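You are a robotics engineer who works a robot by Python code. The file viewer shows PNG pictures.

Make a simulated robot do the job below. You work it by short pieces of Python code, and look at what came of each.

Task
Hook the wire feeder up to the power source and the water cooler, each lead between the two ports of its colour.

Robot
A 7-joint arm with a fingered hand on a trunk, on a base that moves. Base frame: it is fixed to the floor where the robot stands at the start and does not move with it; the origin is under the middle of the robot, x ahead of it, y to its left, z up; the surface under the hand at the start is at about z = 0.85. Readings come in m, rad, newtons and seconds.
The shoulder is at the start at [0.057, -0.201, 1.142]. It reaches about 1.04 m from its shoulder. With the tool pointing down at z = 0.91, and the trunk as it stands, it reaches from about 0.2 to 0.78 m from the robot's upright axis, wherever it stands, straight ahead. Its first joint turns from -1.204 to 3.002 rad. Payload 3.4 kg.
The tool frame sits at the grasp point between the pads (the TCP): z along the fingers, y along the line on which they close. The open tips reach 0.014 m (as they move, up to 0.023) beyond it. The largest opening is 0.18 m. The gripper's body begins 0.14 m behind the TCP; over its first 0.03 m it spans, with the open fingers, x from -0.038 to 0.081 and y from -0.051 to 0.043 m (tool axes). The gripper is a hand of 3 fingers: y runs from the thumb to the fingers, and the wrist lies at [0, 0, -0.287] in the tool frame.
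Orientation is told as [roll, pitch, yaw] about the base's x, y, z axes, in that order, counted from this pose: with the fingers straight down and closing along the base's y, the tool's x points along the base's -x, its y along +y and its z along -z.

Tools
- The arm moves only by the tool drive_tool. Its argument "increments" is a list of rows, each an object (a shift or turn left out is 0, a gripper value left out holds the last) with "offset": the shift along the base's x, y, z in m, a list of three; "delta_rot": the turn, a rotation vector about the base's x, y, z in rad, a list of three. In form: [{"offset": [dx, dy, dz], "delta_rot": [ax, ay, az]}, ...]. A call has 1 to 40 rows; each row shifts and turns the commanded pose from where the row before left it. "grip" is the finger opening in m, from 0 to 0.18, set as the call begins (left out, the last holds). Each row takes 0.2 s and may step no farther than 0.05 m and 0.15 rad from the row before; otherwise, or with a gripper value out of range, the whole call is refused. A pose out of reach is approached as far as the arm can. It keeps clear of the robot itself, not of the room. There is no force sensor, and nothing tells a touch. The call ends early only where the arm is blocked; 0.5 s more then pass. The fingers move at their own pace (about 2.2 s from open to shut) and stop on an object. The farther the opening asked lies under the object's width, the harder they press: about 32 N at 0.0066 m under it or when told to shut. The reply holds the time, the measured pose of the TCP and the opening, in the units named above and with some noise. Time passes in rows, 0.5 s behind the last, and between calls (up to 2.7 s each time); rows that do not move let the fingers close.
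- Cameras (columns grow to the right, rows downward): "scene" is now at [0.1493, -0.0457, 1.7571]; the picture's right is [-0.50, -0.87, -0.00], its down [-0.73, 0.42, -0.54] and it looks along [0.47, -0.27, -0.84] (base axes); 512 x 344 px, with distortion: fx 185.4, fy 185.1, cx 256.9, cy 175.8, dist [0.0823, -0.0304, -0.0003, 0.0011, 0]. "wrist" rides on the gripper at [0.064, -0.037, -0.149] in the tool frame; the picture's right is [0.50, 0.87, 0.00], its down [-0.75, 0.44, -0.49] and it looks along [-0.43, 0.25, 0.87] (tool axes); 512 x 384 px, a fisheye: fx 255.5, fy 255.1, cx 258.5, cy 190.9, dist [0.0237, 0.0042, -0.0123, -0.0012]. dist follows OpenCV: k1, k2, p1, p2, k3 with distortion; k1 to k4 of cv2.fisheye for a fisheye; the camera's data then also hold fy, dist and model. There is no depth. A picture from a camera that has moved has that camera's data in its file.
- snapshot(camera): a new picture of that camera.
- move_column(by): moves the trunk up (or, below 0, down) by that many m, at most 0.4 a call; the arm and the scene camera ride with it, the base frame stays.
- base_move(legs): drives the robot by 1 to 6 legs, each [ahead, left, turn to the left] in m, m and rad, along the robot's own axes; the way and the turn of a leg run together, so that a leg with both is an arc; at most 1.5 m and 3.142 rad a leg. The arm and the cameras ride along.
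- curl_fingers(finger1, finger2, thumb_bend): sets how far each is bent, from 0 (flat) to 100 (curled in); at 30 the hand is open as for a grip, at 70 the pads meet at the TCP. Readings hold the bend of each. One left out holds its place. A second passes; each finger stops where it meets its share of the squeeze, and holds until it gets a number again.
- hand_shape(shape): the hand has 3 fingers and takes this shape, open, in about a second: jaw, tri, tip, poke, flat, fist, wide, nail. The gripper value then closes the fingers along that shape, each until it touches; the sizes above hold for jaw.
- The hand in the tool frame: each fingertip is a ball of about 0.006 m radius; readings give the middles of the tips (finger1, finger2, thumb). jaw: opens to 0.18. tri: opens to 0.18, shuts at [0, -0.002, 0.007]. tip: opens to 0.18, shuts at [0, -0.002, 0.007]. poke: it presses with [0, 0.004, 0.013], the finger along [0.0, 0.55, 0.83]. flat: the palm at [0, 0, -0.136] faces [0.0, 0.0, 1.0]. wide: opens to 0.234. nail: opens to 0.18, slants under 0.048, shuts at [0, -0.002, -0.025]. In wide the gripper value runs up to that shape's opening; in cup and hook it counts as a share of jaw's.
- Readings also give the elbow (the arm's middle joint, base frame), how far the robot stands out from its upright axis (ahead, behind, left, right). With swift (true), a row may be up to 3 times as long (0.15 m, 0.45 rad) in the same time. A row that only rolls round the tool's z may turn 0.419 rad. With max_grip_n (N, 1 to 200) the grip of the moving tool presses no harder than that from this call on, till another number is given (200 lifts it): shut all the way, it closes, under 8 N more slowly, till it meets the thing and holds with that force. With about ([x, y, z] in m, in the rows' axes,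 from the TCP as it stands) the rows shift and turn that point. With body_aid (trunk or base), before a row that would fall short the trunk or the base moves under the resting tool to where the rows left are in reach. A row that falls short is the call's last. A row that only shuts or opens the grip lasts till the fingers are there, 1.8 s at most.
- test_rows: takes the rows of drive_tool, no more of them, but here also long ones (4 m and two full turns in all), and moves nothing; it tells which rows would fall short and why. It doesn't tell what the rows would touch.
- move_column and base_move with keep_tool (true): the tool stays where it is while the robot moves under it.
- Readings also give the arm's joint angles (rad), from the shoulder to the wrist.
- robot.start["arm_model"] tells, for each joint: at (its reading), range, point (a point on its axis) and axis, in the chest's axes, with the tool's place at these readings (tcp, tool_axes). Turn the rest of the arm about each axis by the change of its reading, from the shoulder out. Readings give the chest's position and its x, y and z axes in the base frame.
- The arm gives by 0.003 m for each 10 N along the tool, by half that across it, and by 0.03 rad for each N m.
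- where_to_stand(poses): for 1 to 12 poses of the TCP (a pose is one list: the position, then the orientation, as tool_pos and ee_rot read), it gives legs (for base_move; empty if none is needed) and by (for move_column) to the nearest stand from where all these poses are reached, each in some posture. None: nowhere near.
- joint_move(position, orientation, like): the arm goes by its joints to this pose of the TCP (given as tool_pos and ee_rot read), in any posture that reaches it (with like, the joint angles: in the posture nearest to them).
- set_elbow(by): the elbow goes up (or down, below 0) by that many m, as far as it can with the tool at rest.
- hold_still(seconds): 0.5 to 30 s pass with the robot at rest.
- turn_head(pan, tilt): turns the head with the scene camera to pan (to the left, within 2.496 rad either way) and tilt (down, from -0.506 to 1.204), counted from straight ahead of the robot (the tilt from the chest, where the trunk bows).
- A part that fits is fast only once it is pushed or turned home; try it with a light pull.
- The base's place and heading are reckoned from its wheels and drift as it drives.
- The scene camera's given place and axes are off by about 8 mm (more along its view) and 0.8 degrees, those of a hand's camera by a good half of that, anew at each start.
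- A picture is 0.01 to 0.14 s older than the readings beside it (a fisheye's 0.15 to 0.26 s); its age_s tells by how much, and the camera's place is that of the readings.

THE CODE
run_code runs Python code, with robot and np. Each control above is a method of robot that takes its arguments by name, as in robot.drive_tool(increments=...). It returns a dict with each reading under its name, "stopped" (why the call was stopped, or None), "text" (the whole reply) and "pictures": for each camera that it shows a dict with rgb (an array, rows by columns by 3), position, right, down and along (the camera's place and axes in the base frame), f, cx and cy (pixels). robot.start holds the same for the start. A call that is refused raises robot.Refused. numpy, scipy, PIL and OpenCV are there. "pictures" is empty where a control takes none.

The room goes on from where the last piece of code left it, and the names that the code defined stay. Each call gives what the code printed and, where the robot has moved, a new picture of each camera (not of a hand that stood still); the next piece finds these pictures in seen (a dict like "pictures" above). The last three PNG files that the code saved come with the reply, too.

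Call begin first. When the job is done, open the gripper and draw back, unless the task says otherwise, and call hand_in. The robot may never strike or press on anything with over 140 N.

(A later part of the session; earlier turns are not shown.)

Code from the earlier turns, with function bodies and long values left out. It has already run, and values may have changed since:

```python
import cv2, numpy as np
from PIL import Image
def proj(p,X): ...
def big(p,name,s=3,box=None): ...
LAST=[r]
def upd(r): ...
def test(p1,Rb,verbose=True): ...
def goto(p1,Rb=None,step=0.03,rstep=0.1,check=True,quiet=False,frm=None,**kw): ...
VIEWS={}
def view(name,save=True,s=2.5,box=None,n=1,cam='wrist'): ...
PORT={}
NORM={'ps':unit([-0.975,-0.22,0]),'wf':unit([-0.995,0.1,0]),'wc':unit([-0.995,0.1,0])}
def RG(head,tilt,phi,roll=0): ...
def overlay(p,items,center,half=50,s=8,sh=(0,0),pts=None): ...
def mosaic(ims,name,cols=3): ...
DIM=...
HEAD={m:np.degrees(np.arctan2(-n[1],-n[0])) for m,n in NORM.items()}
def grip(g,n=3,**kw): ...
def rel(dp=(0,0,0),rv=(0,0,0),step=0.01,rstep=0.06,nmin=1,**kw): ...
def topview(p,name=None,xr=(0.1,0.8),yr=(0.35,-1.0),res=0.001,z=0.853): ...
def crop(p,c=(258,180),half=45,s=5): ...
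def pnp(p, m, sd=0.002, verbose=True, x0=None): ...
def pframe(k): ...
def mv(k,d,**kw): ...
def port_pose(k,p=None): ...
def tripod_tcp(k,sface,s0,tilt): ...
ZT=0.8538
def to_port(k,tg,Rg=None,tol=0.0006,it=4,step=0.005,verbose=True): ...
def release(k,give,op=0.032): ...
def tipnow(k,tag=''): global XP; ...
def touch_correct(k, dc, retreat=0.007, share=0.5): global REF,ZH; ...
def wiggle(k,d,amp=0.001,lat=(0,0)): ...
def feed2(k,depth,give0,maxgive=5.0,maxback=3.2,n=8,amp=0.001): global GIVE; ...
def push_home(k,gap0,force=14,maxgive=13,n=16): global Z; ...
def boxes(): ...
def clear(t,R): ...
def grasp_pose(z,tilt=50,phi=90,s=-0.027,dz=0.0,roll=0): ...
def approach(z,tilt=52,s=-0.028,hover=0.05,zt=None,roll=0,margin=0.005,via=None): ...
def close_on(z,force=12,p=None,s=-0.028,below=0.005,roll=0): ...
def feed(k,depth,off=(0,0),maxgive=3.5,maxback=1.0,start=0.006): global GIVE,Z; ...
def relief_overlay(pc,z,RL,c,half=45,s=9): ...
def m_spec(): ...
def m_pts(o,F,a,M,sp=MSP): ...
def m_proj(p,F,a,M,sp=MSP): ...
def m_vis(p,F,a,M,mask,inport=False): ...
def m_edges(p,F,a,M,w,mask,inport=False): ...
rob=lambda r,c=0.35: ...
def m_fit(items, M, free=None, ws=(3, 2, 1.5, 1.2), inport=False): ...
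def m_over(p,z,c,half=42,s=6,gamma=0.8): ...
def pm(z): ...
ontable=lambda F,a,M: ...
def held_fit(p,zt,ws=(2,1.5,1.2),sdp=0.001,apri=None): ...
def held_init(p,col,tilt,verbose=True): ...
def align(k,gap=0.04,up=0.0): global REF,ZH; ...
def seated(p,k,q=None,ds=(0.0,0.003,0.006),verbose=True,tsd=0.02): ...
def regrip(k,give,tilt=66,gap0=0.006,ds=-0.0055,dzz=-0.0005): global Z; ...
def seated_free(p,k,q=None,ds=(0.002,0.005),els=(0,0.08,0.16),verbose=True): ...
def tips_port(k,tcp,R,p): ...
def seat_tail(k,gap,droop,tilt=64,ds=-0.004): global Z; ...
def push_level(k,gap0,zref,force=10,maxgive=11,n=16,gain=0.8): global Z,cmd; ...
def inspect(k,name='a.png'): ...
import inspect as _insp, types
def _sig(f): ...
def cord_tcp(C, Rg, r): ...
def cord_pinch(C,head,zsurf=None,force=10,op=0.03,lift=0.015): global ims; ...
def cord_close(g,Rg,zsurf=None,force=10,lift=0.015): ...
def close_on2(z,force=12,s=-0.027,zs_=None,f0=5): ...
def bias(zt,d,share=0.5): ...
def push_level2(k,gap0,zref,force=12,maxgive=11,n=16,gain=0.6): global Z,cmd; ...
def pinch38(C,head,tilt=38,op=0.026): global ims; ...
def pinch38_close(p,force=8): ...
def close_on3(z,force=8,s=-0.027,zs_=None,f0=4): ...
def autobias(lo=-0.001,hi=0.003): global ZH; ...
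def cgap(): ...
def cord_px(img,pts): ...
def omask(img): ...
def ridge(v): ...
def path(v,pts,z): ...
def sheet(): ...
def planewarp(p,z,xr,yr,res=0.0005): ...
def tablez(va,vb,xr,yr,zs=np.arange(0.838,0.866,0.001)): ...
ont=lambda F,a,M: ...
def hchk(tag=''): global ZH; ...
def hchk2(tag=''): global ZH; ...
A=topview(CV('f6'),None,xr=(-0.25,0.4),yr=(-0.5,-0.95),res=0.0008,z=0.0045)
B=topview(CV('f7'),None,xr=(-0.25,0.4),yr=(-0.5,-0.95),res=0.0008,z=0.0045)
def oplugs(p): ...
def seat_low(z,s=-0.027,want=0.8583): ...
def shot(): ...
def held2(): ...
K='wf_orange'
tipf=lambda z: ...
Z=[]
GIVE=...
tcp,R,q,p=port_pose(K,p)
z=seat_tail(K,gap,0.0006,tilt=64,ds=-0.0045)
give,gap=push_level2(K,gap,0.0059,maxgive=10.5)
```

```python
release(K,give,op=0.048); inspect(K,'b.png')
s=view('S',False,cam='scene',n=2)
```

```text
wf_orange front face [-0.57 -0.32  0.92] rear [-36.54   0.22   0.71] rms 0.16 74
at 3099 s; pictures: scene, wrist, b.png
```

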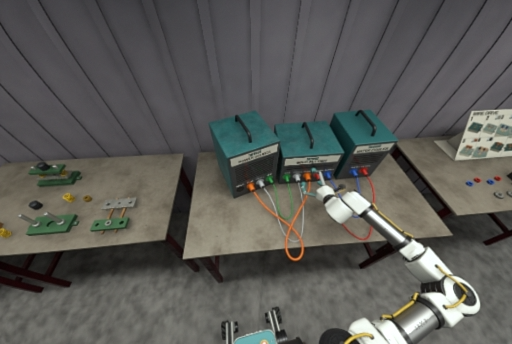

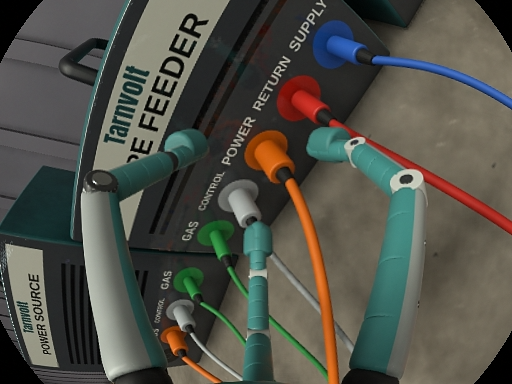

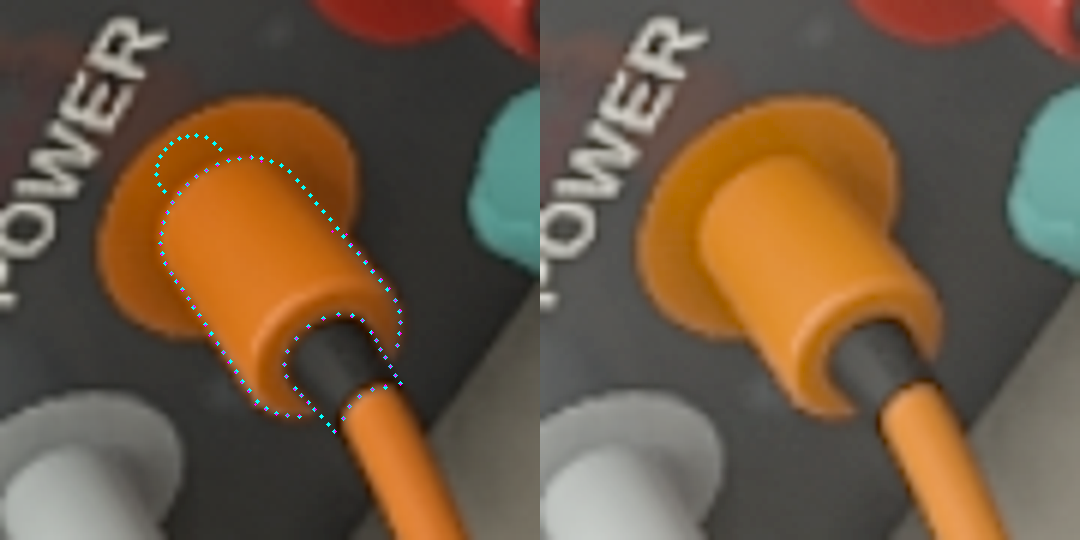

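```python
mv(K,[-0.04,0,0.06],step=0.01); grip(0.11)
CHK={}
plan=[('wc',['wc_blue','wc_red']),('wf',['wf_red','wf_blue']),('wf',['wf_green','wf_white','wf_orange']),('ps',['ps_orange','ps_white','ps_green'])]
PP=[]
for m,ks in plan:
    c=np.mean([PORT[k] for k in ks],0); R_=RG(HEAD[m]+25,22,90)
    t=c+NORM[m]*0.085+pframe(m+'_')[1]*0.055+[0,0,0.075]
    PP.append((t,R_)); print(ks,np.round(t,3),clear(t,R_),test(t,R_))
```

```text
['wc_blue', 'wc_red'] [ 0.545 -0.64   1.   ] (np.float64(0.039), ('wc', 7)) True
['wf_red', 'wf_blue'] [ 0.563 -0.425  1.   ] (np.float64(0.039), ('wf', 7)) True
['wf_green', 'wf_white', 'wf_orange'] [ 0.578 -0.276  1.   ] (np.float64(0.039), ('wf', 7)) True
['ps_orange', 'ps_white', 'ps_green'] [ 0.562 -0.087  1.   ] (np.float64(0.039), ('ps', 7)) True
at 3102 s; pictures: scene, wrist
```

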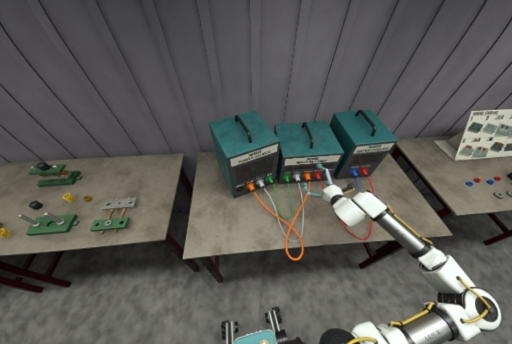

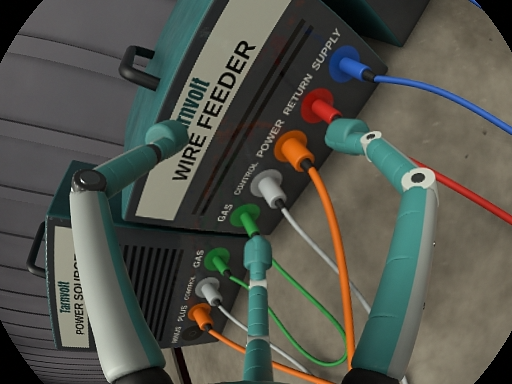

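```python
grip(0.06); mv(K,[-0.03,0,0.0],step=0.01)
tiles=[]
for i,((m,ks),(t,R_)) in enumerate(zip(plan,PP)):
    t=t+NORM[m]*0.015
    goto(t+NORM[m]*0.04,R_,step=0.025,rstep=0.07,quiet=True); goto(t,R_,step=0.015,quiet=True)
    p=view('chk%d'%i,False,n=4); q,x=pnp(p,m,sd=0.003)
    for k in ks:
        z,_=seated_free(p,k,q,ds=(0,0.005),els=(0,0.06)); c=proj(q,PORT[k]+NORM[m]*0.018)
        im=np.ascontiguousarray(np.clip(255*(overlay(q,[],c,32,5)/255.)**0.65,0,255).astype(np.uint8)); cv2.putText(im,k,(5,18),0,0.6,(255,255,255),2); tiles.append(im)
    rel(NORM[m]*0.04,step=0.02)
mosaic(tiles,'a.png',5)
```

```text
pnp [-1.35 -1.05 -0.83] [0.0001 0.0002 0.0001] {'wc_blue': 89, 'wc_red': 64} dr [ 0.01 -0.  ] rms 0.13
wc_blue front face [-0.36  0.25  0.15] rear [-35.9    0.03   0.54] rms 0.19 80
wc_red front face [-0.19  0.12  0.09] rear [-35.73   0.42  -0.36] rms 0.15 81
  pnp [-0.18  0.69 -0.31] [-0.0005 -0.0008 -0.0004] {'wf_blue': 89, 'wf_green': 56, 'wf_orange': 35, 'wf_red': 57, 'wf_white': 102} dr [-0.03 -0.11  0.05 -0.06  0.1 ] rms 0.24
wf_red front face [-0.31  0.1  -0.2 ] rear [-35.84  -0.55  -0.29] rms 0.17 81
wf_blue front face [-0.4 -0.   0.3] rear [-35.94  -0.09   0.51] rms 0.18 81
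  pnp [-1.41  0.87  1.01] [ 0.0001 -0.0011  0.0007] {'wf_green': 79, 'wf_orange': 27, 'wf_white': 100} dr [ 0.01 -0.    0.1 ] rms 0.22
wf_green front face [-0.58  0.08 -0.25] rear [-36.47  -0.71   1.44] rms 0.21 77
wf_white front face [-1.13  0.36  1.11] rear [-36.6   -0.17   2.8 ] rms 0.3 78
wf_orange front face [ 0.23 -0.13 -0.07] rear [-35.75   0.28  -0.58] rms 0.19 73
  pnp [ 0.74  0.32 -0.31] [-0.0007  0.001  -0.0008] {'ps_green': 51, 'ps_orange': 44, 'ps_white': 100} dr [-0.01  0.01  0.08] rms 0.17
ps_orange front face [ 0.41  0.22 -0.26] rear [-35.53   0.35  -2.05] rms 0.2 85
ps_white front face [-0.8   0.46  0.58] rear [-36.3   -0.15   1.28] rms 0.28 80
ps_green front face [-0.42 -0.12 -0.29] rear [-36.3    0.36   1.75] rms 0.23 71
at 3127 s; pictures: scene, wrist, a.png
```

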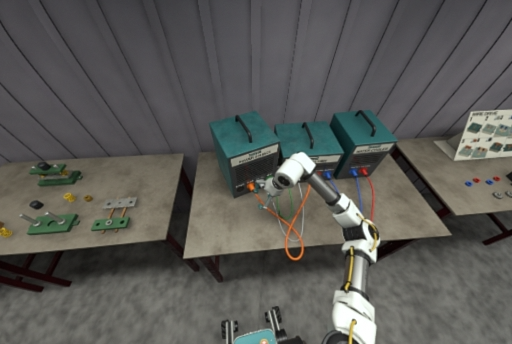

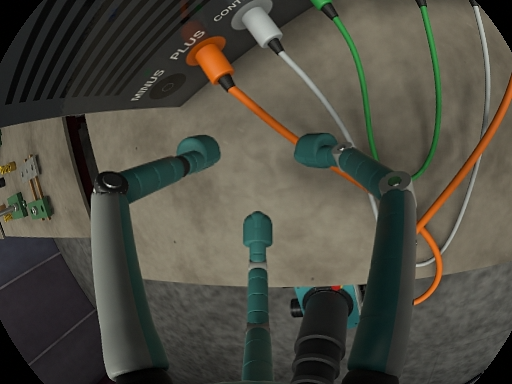

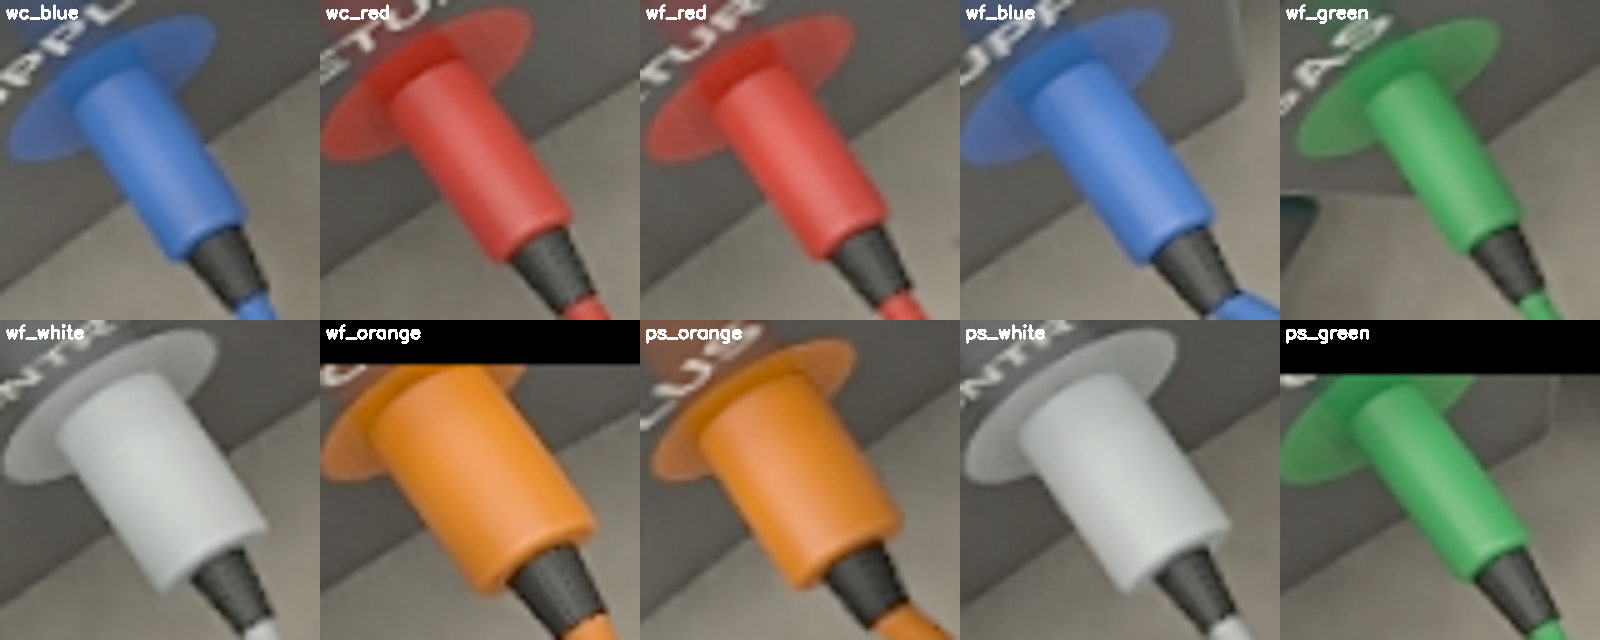

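```python
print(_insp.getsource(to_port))
def pulltest(k):
    m=k[:2]; B=pframe(k); out=[]
    tg,Rg=tripod_tcp(k,0,-0.028,66)
    goto(PORT[k]+B.T@(tg+[-0.05,0,0.07]),RG(HEAD[m],55,90),step=0.02,rstep=0.06,quiet=True); grip(0.036,max_grip_n=8)
    goto(PORT[k]+B.T@(tg+[-0.012,0,0.04]),Rg,step=0.01,rstep=0.05)
    to_port(k,tg+[-0.006,0,0.03],Rg,step=0.004); to_port(k,tg+[-0.002,0,0.001],Rg,step=0.004)
    grip(0.0,n=1,max_grip_n=8); tcp0,R,q,p=port_pose(k); print('closed',np.round(tips_port(k,tcp0,R,p)*1000,1).ravel()); seated_free(p,k,q,ds=(0,0.004),els=(0,0.06)); out.append(crop(p,(255,170),45,4))
    c=0
    for i in range(3):
        mv(k,[-0.001,0,0]); c+=1; tcp,R,q,p=port_pose(k); T=tips_port(k,tcp,R,p); give=c+(tcp[0]-tcp0[0])*1000
        print('pull',c,'give %.1f'%give,np.round(T[:,0]*1000,1)); z,_=seated_free(p,k,q,ds=(0,0.004),els=(0,))
        if give>1.8 or (B@(z['F']-PORT[k]))[0]<-0.002: break
    out.append(crop(p,(255,170),45,4))
    grip(0.038,max_grip_n=8); grip(0.038,n=1); mv(k,[-0.004,0,0.014],step=0.004); mv(k,[-0.02,0,0.025],step=0.006)
    inspect(k,'b.png'); mosaic(out,'a.png')
pulltest('ps_orange')
```

```text
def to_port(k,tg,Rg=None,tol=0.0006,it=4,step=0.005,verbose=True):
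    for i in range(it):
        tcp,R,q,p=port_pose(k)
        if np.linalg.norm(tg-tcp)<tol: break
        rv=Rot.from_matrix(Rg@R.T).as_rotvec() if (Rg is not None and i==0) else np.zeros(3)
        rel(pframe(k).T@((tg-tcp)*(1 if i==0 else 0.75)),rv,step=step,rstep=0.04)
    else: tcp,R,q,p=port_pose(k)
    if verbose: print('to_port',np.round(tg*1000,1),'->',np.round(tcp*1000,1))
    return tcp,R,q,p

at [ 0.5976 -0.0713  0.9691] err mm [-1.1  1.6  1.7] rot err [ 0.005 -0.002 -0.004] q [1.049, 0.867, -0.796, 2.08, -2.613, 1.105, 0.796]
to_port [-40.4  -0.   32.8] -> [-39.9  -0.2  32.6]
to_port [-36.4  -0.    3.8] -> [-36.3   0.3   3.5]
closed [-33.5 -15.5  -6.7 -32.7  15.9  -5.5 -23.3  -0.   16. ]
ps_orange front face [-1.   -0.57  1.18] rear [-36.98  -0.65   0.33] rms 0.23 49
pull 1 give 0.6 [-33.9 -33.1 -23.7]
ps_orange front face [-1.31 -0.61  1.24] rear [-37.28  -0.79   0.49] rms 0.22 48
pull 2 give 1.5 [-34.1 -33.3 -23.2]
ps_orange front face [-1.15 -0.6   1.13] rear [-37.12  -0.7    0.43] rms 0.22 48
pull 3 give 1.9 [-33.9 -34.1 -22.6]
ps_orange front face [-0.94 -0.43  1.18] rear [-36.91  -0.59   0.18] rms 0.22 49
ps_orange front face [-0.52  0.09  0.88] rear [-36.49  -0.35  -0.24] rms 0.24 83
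at 3150 s; pictures: scene, wrist, b.png, a.png
```

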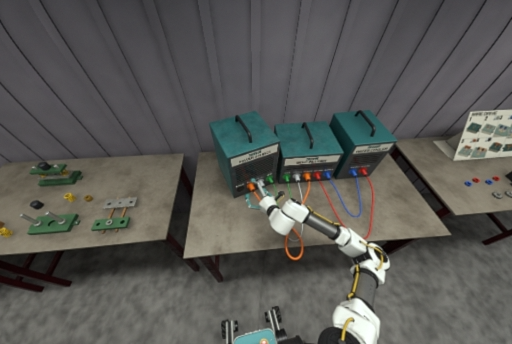

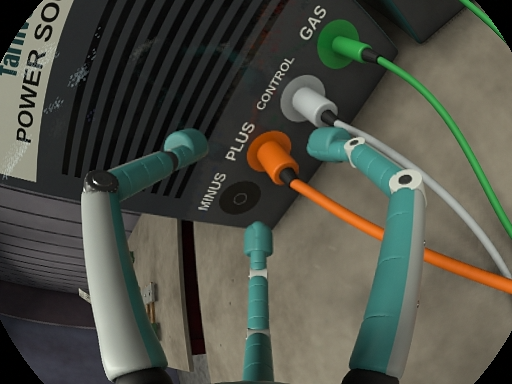

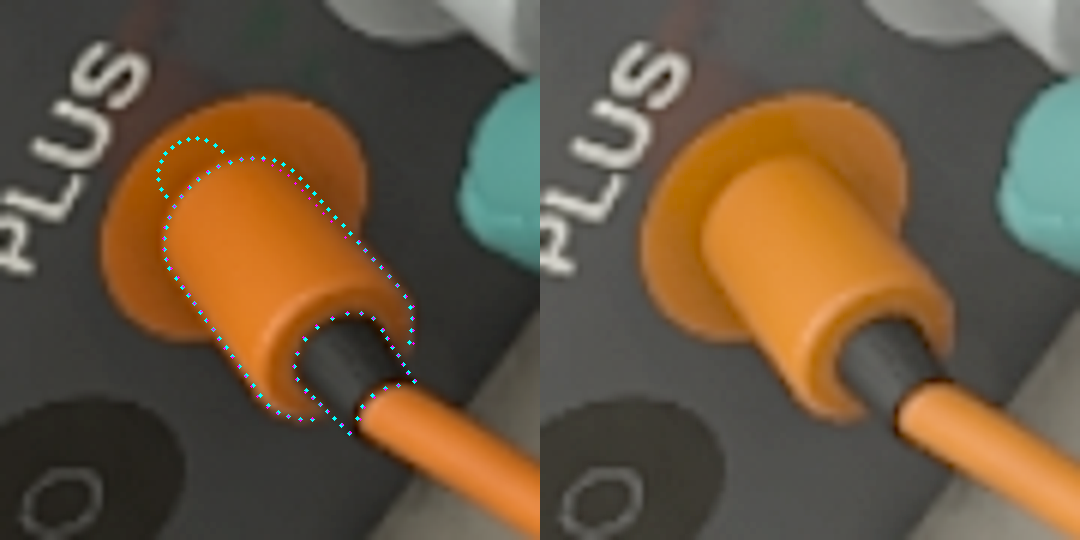

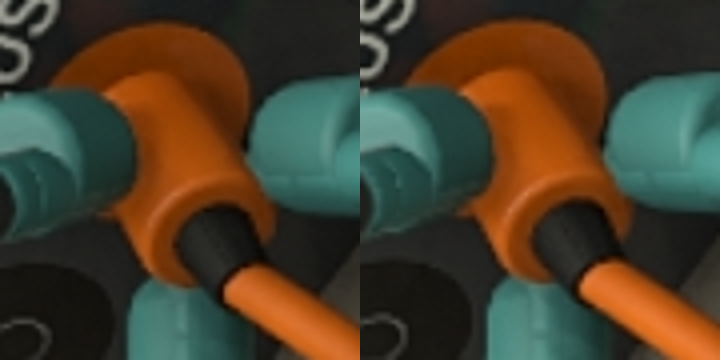

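```python
mv('ps_orange',[-0.06,0,0.05],step=0.015); grip(0.04)
goto([0.52,-0.25,1.02],RG(2,48,90),step=0.02,rstep=0.06,quiet=True)
goto([0.53,-0.38,1.01],RG(-5,52,90),step=0.02,rstep=0.06)
pulltest('wf_orange')
```

```text
at [ 0.5299 -0.3777  1.0113] err mm [-0.1  2.3  1.3] rot err [-0.001 -0.004  0.003] q [0.974, 1.461, -0.588, 1.965, -2.039, 1.073, 0.62]
at [ 0.6053 -0.3932  0.9653] err mm [-0.   0.6 -2.1] rot err [-0.    -0.003 -0.002] q [0.874, 1.372, -0.675, 1.883, -2.445, 0.754, 0.838]
to_port [-40.4   0.   32.8] -> [-40.5   0.2  32.7]
to_port [-36.4   0.    3.8] -> [-36.4  -0.6   4. ]
closed [-33.  -15.4  -6.6 -32.8  16.2  -7.2 -21.7  -1.7  17.3]
wf_orange front face [-1.   -0.47  1.14] rear [-36.98  -0.01   0.59] rms 0.15 59
pull 1 give 0.9 [-33.9 -33.4 -21.7]
wf_orange front face [-0.82 -0.37  0.96] rear [-36.79   0.14   0.42] rms 0.15 60
pull 2 give 1.7 [-33.9 -33.6 -21.9]
wf_orange front face [-1.17 -0.39  1.1 ] rear [-37.15  -0.06   0.71] rms 0.16 59
pull 3 give 2.4 [-33.8 -34.  -22.3]
wf_orange front face [-1.38 -0.47  1.11] rear [-37.36  -0.15   0.79] rms 0.15 58
wf_orange front face [-1.03 -0.31  0.98] rear [-37.     0.18   0.54] rms 0.2 78
at 3182 s; pictures: scene, wrist, b.png, a.png
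```

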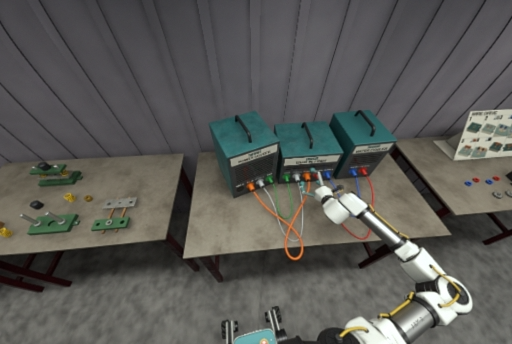

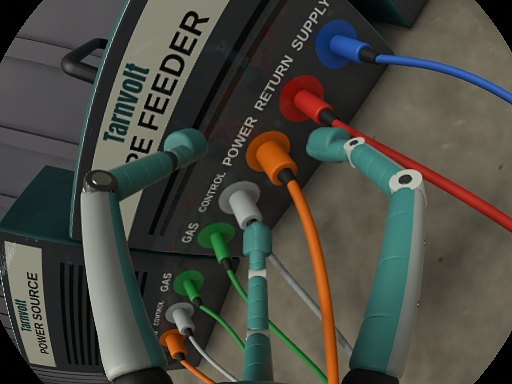

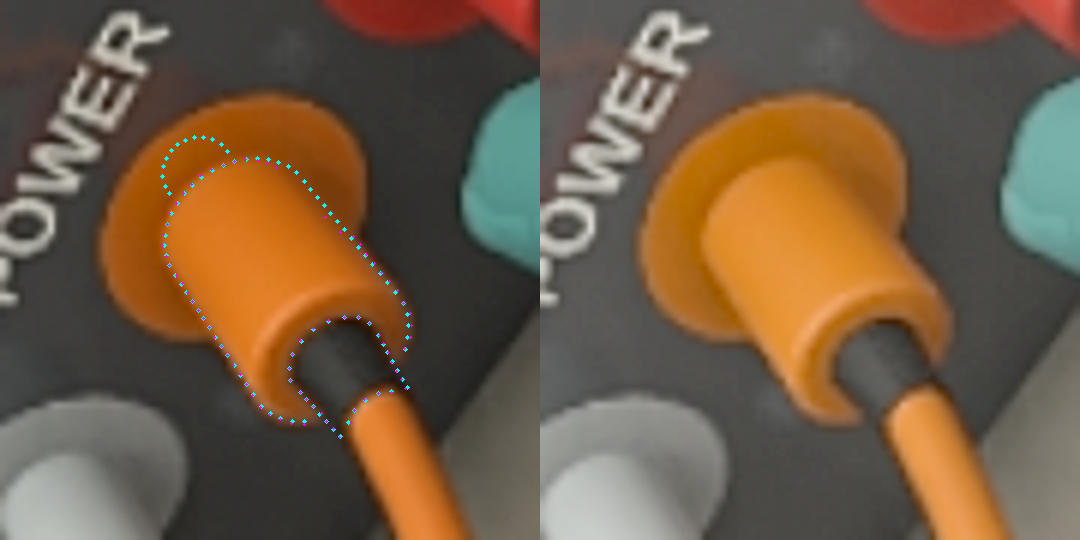

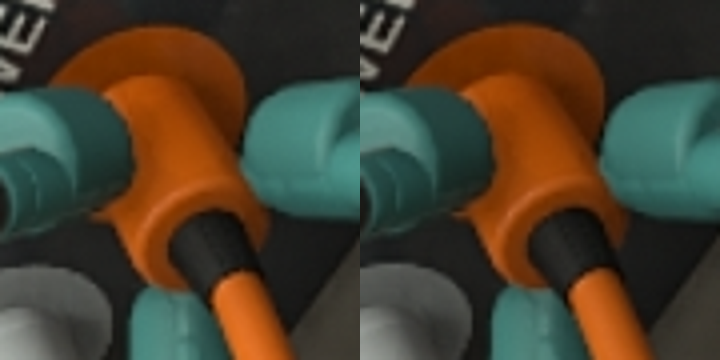

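```python
mv('wf_orange',[-0.06,0,0.05],step=0.015); grip(0.06)
tiles=[]
for m,ks,lat in [('wf',['wf_orange','wf_red','wf_white'],0.04),('ps',['ps_orange','ps_white'],0.025)]:
    R_=RG(HEAD[m]+25,22,90); t=PORT[ks[0]]+NORM[m]*0.095+pframe(m+'_')[1]*lat+[0,0,0.075]; print(clear(t,R_))
    goto(t+NORM[m]*0.04,R_,step=0.025,rstep=0.07,quiet=True); goto(t,R_,step=0.015,quiet=True)
    for rep_ in range(2):
        p=view('chk',False,n=5); q,x=pnp(p,m,sd=0.003,verbose=False)
        for k in ks: z,_=seated_free(p,k,q,ds=(0,0.005),els=(0,0.06))
    k=ks[0]; c=proj(q,PORT[k]+NORM[m]*0.018)
    tiles.append(np.clip(255*(overlay(q,[],c,34,7)/255.)**0.65,0,255).astype(np.uint8))
    rel(NORM[m]*0.04,step=0.02)
mosaic(tiles,'a.png',5)
```

```text
(np.float64(0.049), ('wf', 7))
wf_orange front face [ 0.24  0.32 -0.21] rear [-35.73   0.78  -1.36] rms 0.21 85
wf_red front face [-0.42 -0.15  0.05] rear [-35.95  -0.51   0.25] rms 0.14 81
wf_white front face [-0.83  0.73  0.67] rear [-36.31  -0.49   1.54] rms 0.23 75
wf_orange front face [ 0.18  0.26 -0.15] rear [-35.78   0.73  -1.14] rms 0.21 85
wf_red front face [-0.36 -0.18 -0.06] rear [-35.89  -0.53   0.  ] rms 0.14 81
wf_white front face [-0.94  0.64  0.82] rear [-36.42  -0.6    1.9 ] rms 0.24 75
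(np.float64(0.049), ('ps', 7))
ps_orange front face [ 0.18  0.32 -0.26] rear [-35.77   0.18  -1.69] rms 0.21 85
ps_white front face [-0.62 -0.24  0.57] rear [-36.14  -0.12   0.53] rms 0.3 81
ps_orange front face [ 0.26  0.3  -0.33] rear [-35.69   0.18  -1.86] rms 0.22 85
ps_white front face [-0.71 -0.29  0.49] rear [-36.22  -0.12   0.95] rms 0.29 79
at 3197 s; pictures: scene, wrist, a.png
```

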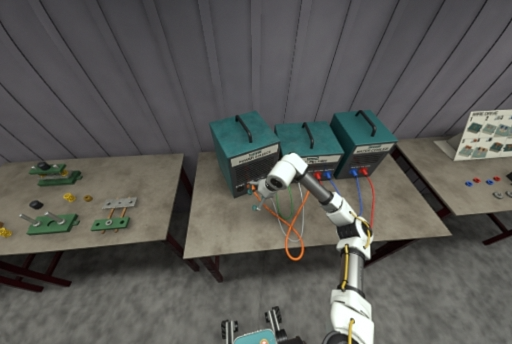

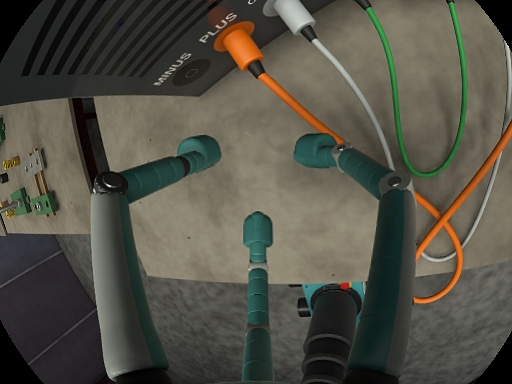

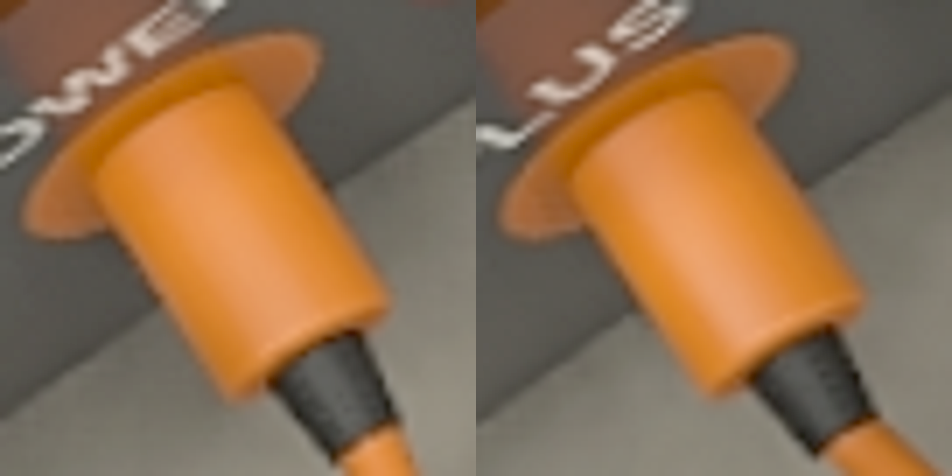

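```python
goto([0.42,-0.12,1.12],RG(38,15,90),step=0.025,rstep=0.07,quiet=True)
grip(0.18,max_grip_n=200)
goto([0.24,-0.45,1.20],RG(30,10,90),step=0.03,rstep=0.07)
upd(robot.turn_head(pan=-0.35,tilt=0.85)); upd(robot.hold_still(seconds=5))
s=view('S',False,cam='scene',n=4); big(s,'a.png',4,(140,90,440,300)); print(LAST[0]['opening'])
st0=robot.start['pictures']['scene']
A=topview(st0,None,xr=(0.1,1.1),yr=(0.4,-1.05),res=0.002,z=ZT); B=topview(s,None,xr=(0.1,1.1),yr=(0.4,-1.05),res=0.002,z=ZT)
Image.fromarray(np.hstack([A,B])).save('b.png')
```

```text
would fall short: row 6, 7, 8 (row 6: joint 1, 6 at its end (1 is at the shoulder); short by 0.008 m and 0.0 rad; another posture of the arm reaches the last pose; with body_aid the robot looks for a place from which the rows are in reach)
fingertips at the last pose, as now bent (base frame): [[0.24, -0.545, 1.186], [0.157, -0.399, 1.186], [0.322, -0.402, 1.212]]
Traceback (most recent call last):
  File "code303", line 3, in <module>
    goto([0.24,-0.45,1.20],RG(30,10,90),step=0.03,rstep=0.07)
    ~~~~^^^^^^^^^^^^^^^^^^^^^^^^^^^^^^^^^^^^^^^^^^^^^^^^^^^^^
  File "code6", line 28, in goto
    if check and not test(p1,Rb): raise RuntimeError('not reachable')
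                                  ^^^^^^^^^^^^^^^^^^^^^^^^^^^^^^^^^^^
RuntimeError: not reachable
at 3203 s; pictures: scene, wrist
```

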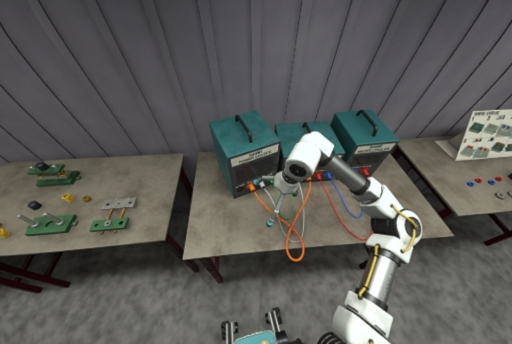

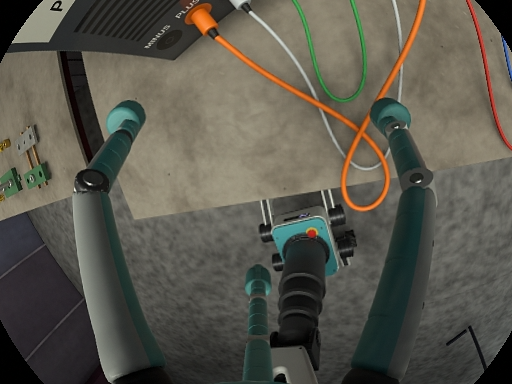

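```python
for t,R_ in [([0.22,-0.62,1.12],RG(10,30,90)),([0.27,-0.62,1.12],RG(-15,35,90)),([0.27,-0.35,1.12],RG(30,15,90))]:
    if test(t,R_,verbose=False): goto(t,R_,step=0.03,rstep=0.07); break
upd(robot.turn_head(pan=-0.35,tilt=0.85)); upd(robot.hold_still(seconds=5))
s=view('S',False,cam='scene',n=4); big(s,'a.png',4,(140,90,440,300)); print(LAST[0]['opening'])
st0=robot.start['pictures']['scene']
A=topview(st0,None,xr=(0.1,1.1),yr=(0.4,-1.05),res=0.002,z=ZT); B=topview(s,None,xr=(0.1,1.1),yr=(0.4,-1.05),res=0.002,z=ZT)
Image.fromarray(np.hstack([A,B])).save('b.png')
```

```text
at [ 0.2159 -0.6196  1.1216] err mm [-4.1  0.4  1.6] rot err [ 0.005  0.006 -0.007] q [1.773, 1.948, -0.991, 1.461, -1.356, 1.785, -0.557]
0.1798
at 3214 s; pictures: scene, wrist, a.png, b.png
```

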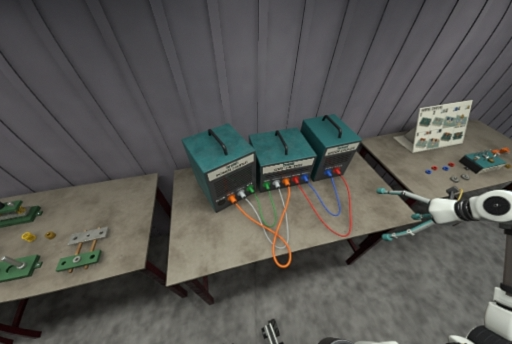

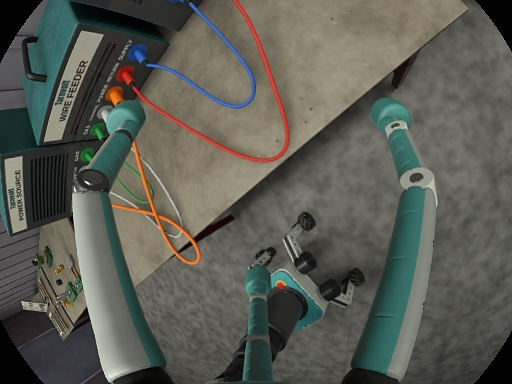

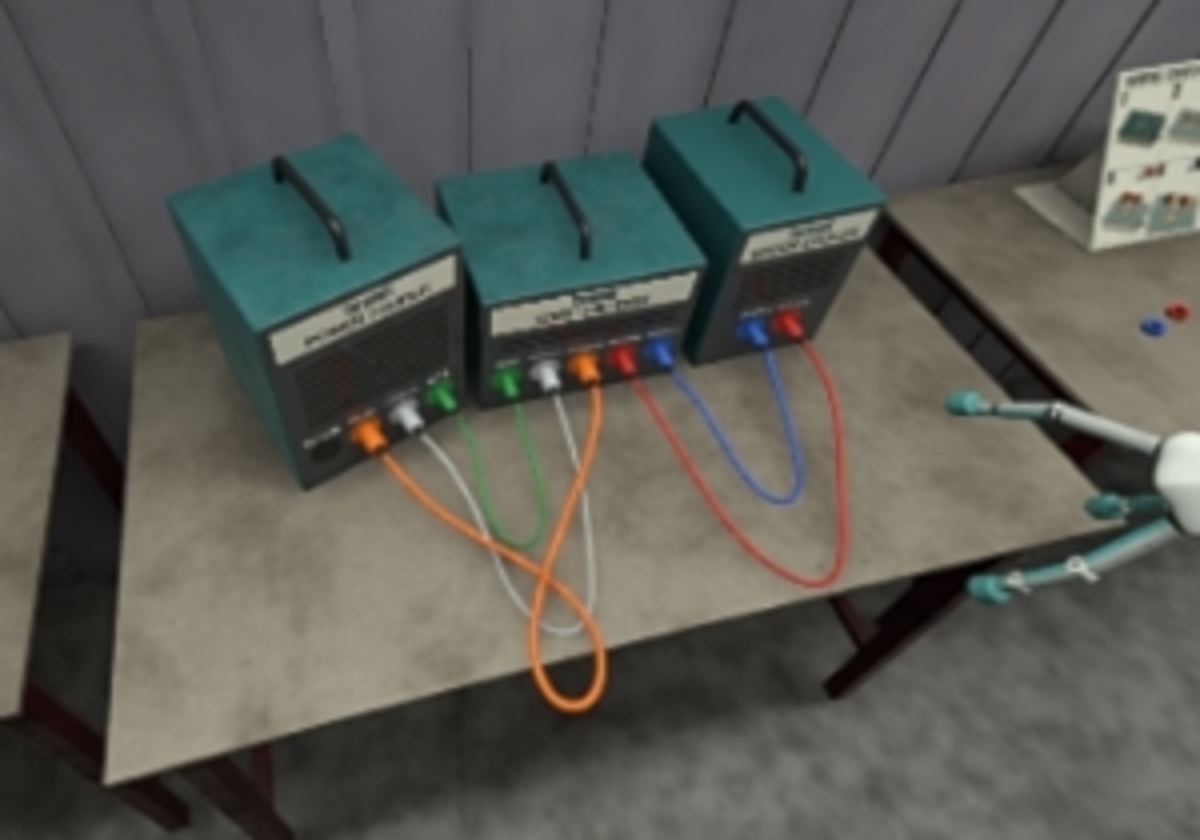

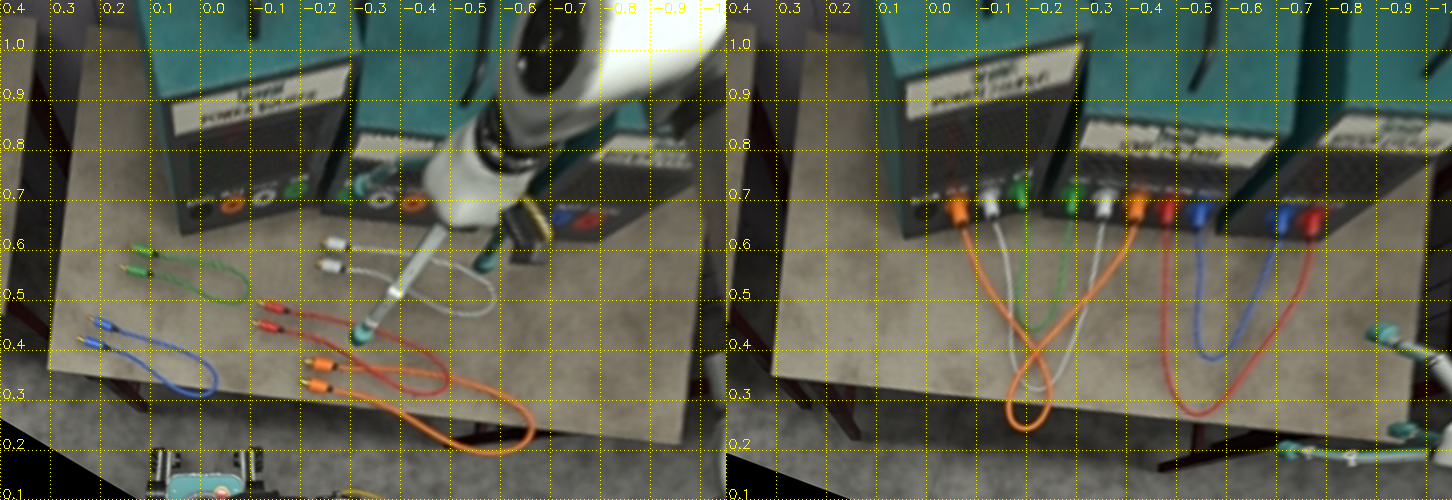

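Request:
hand_in()

```text
Handed in.
```

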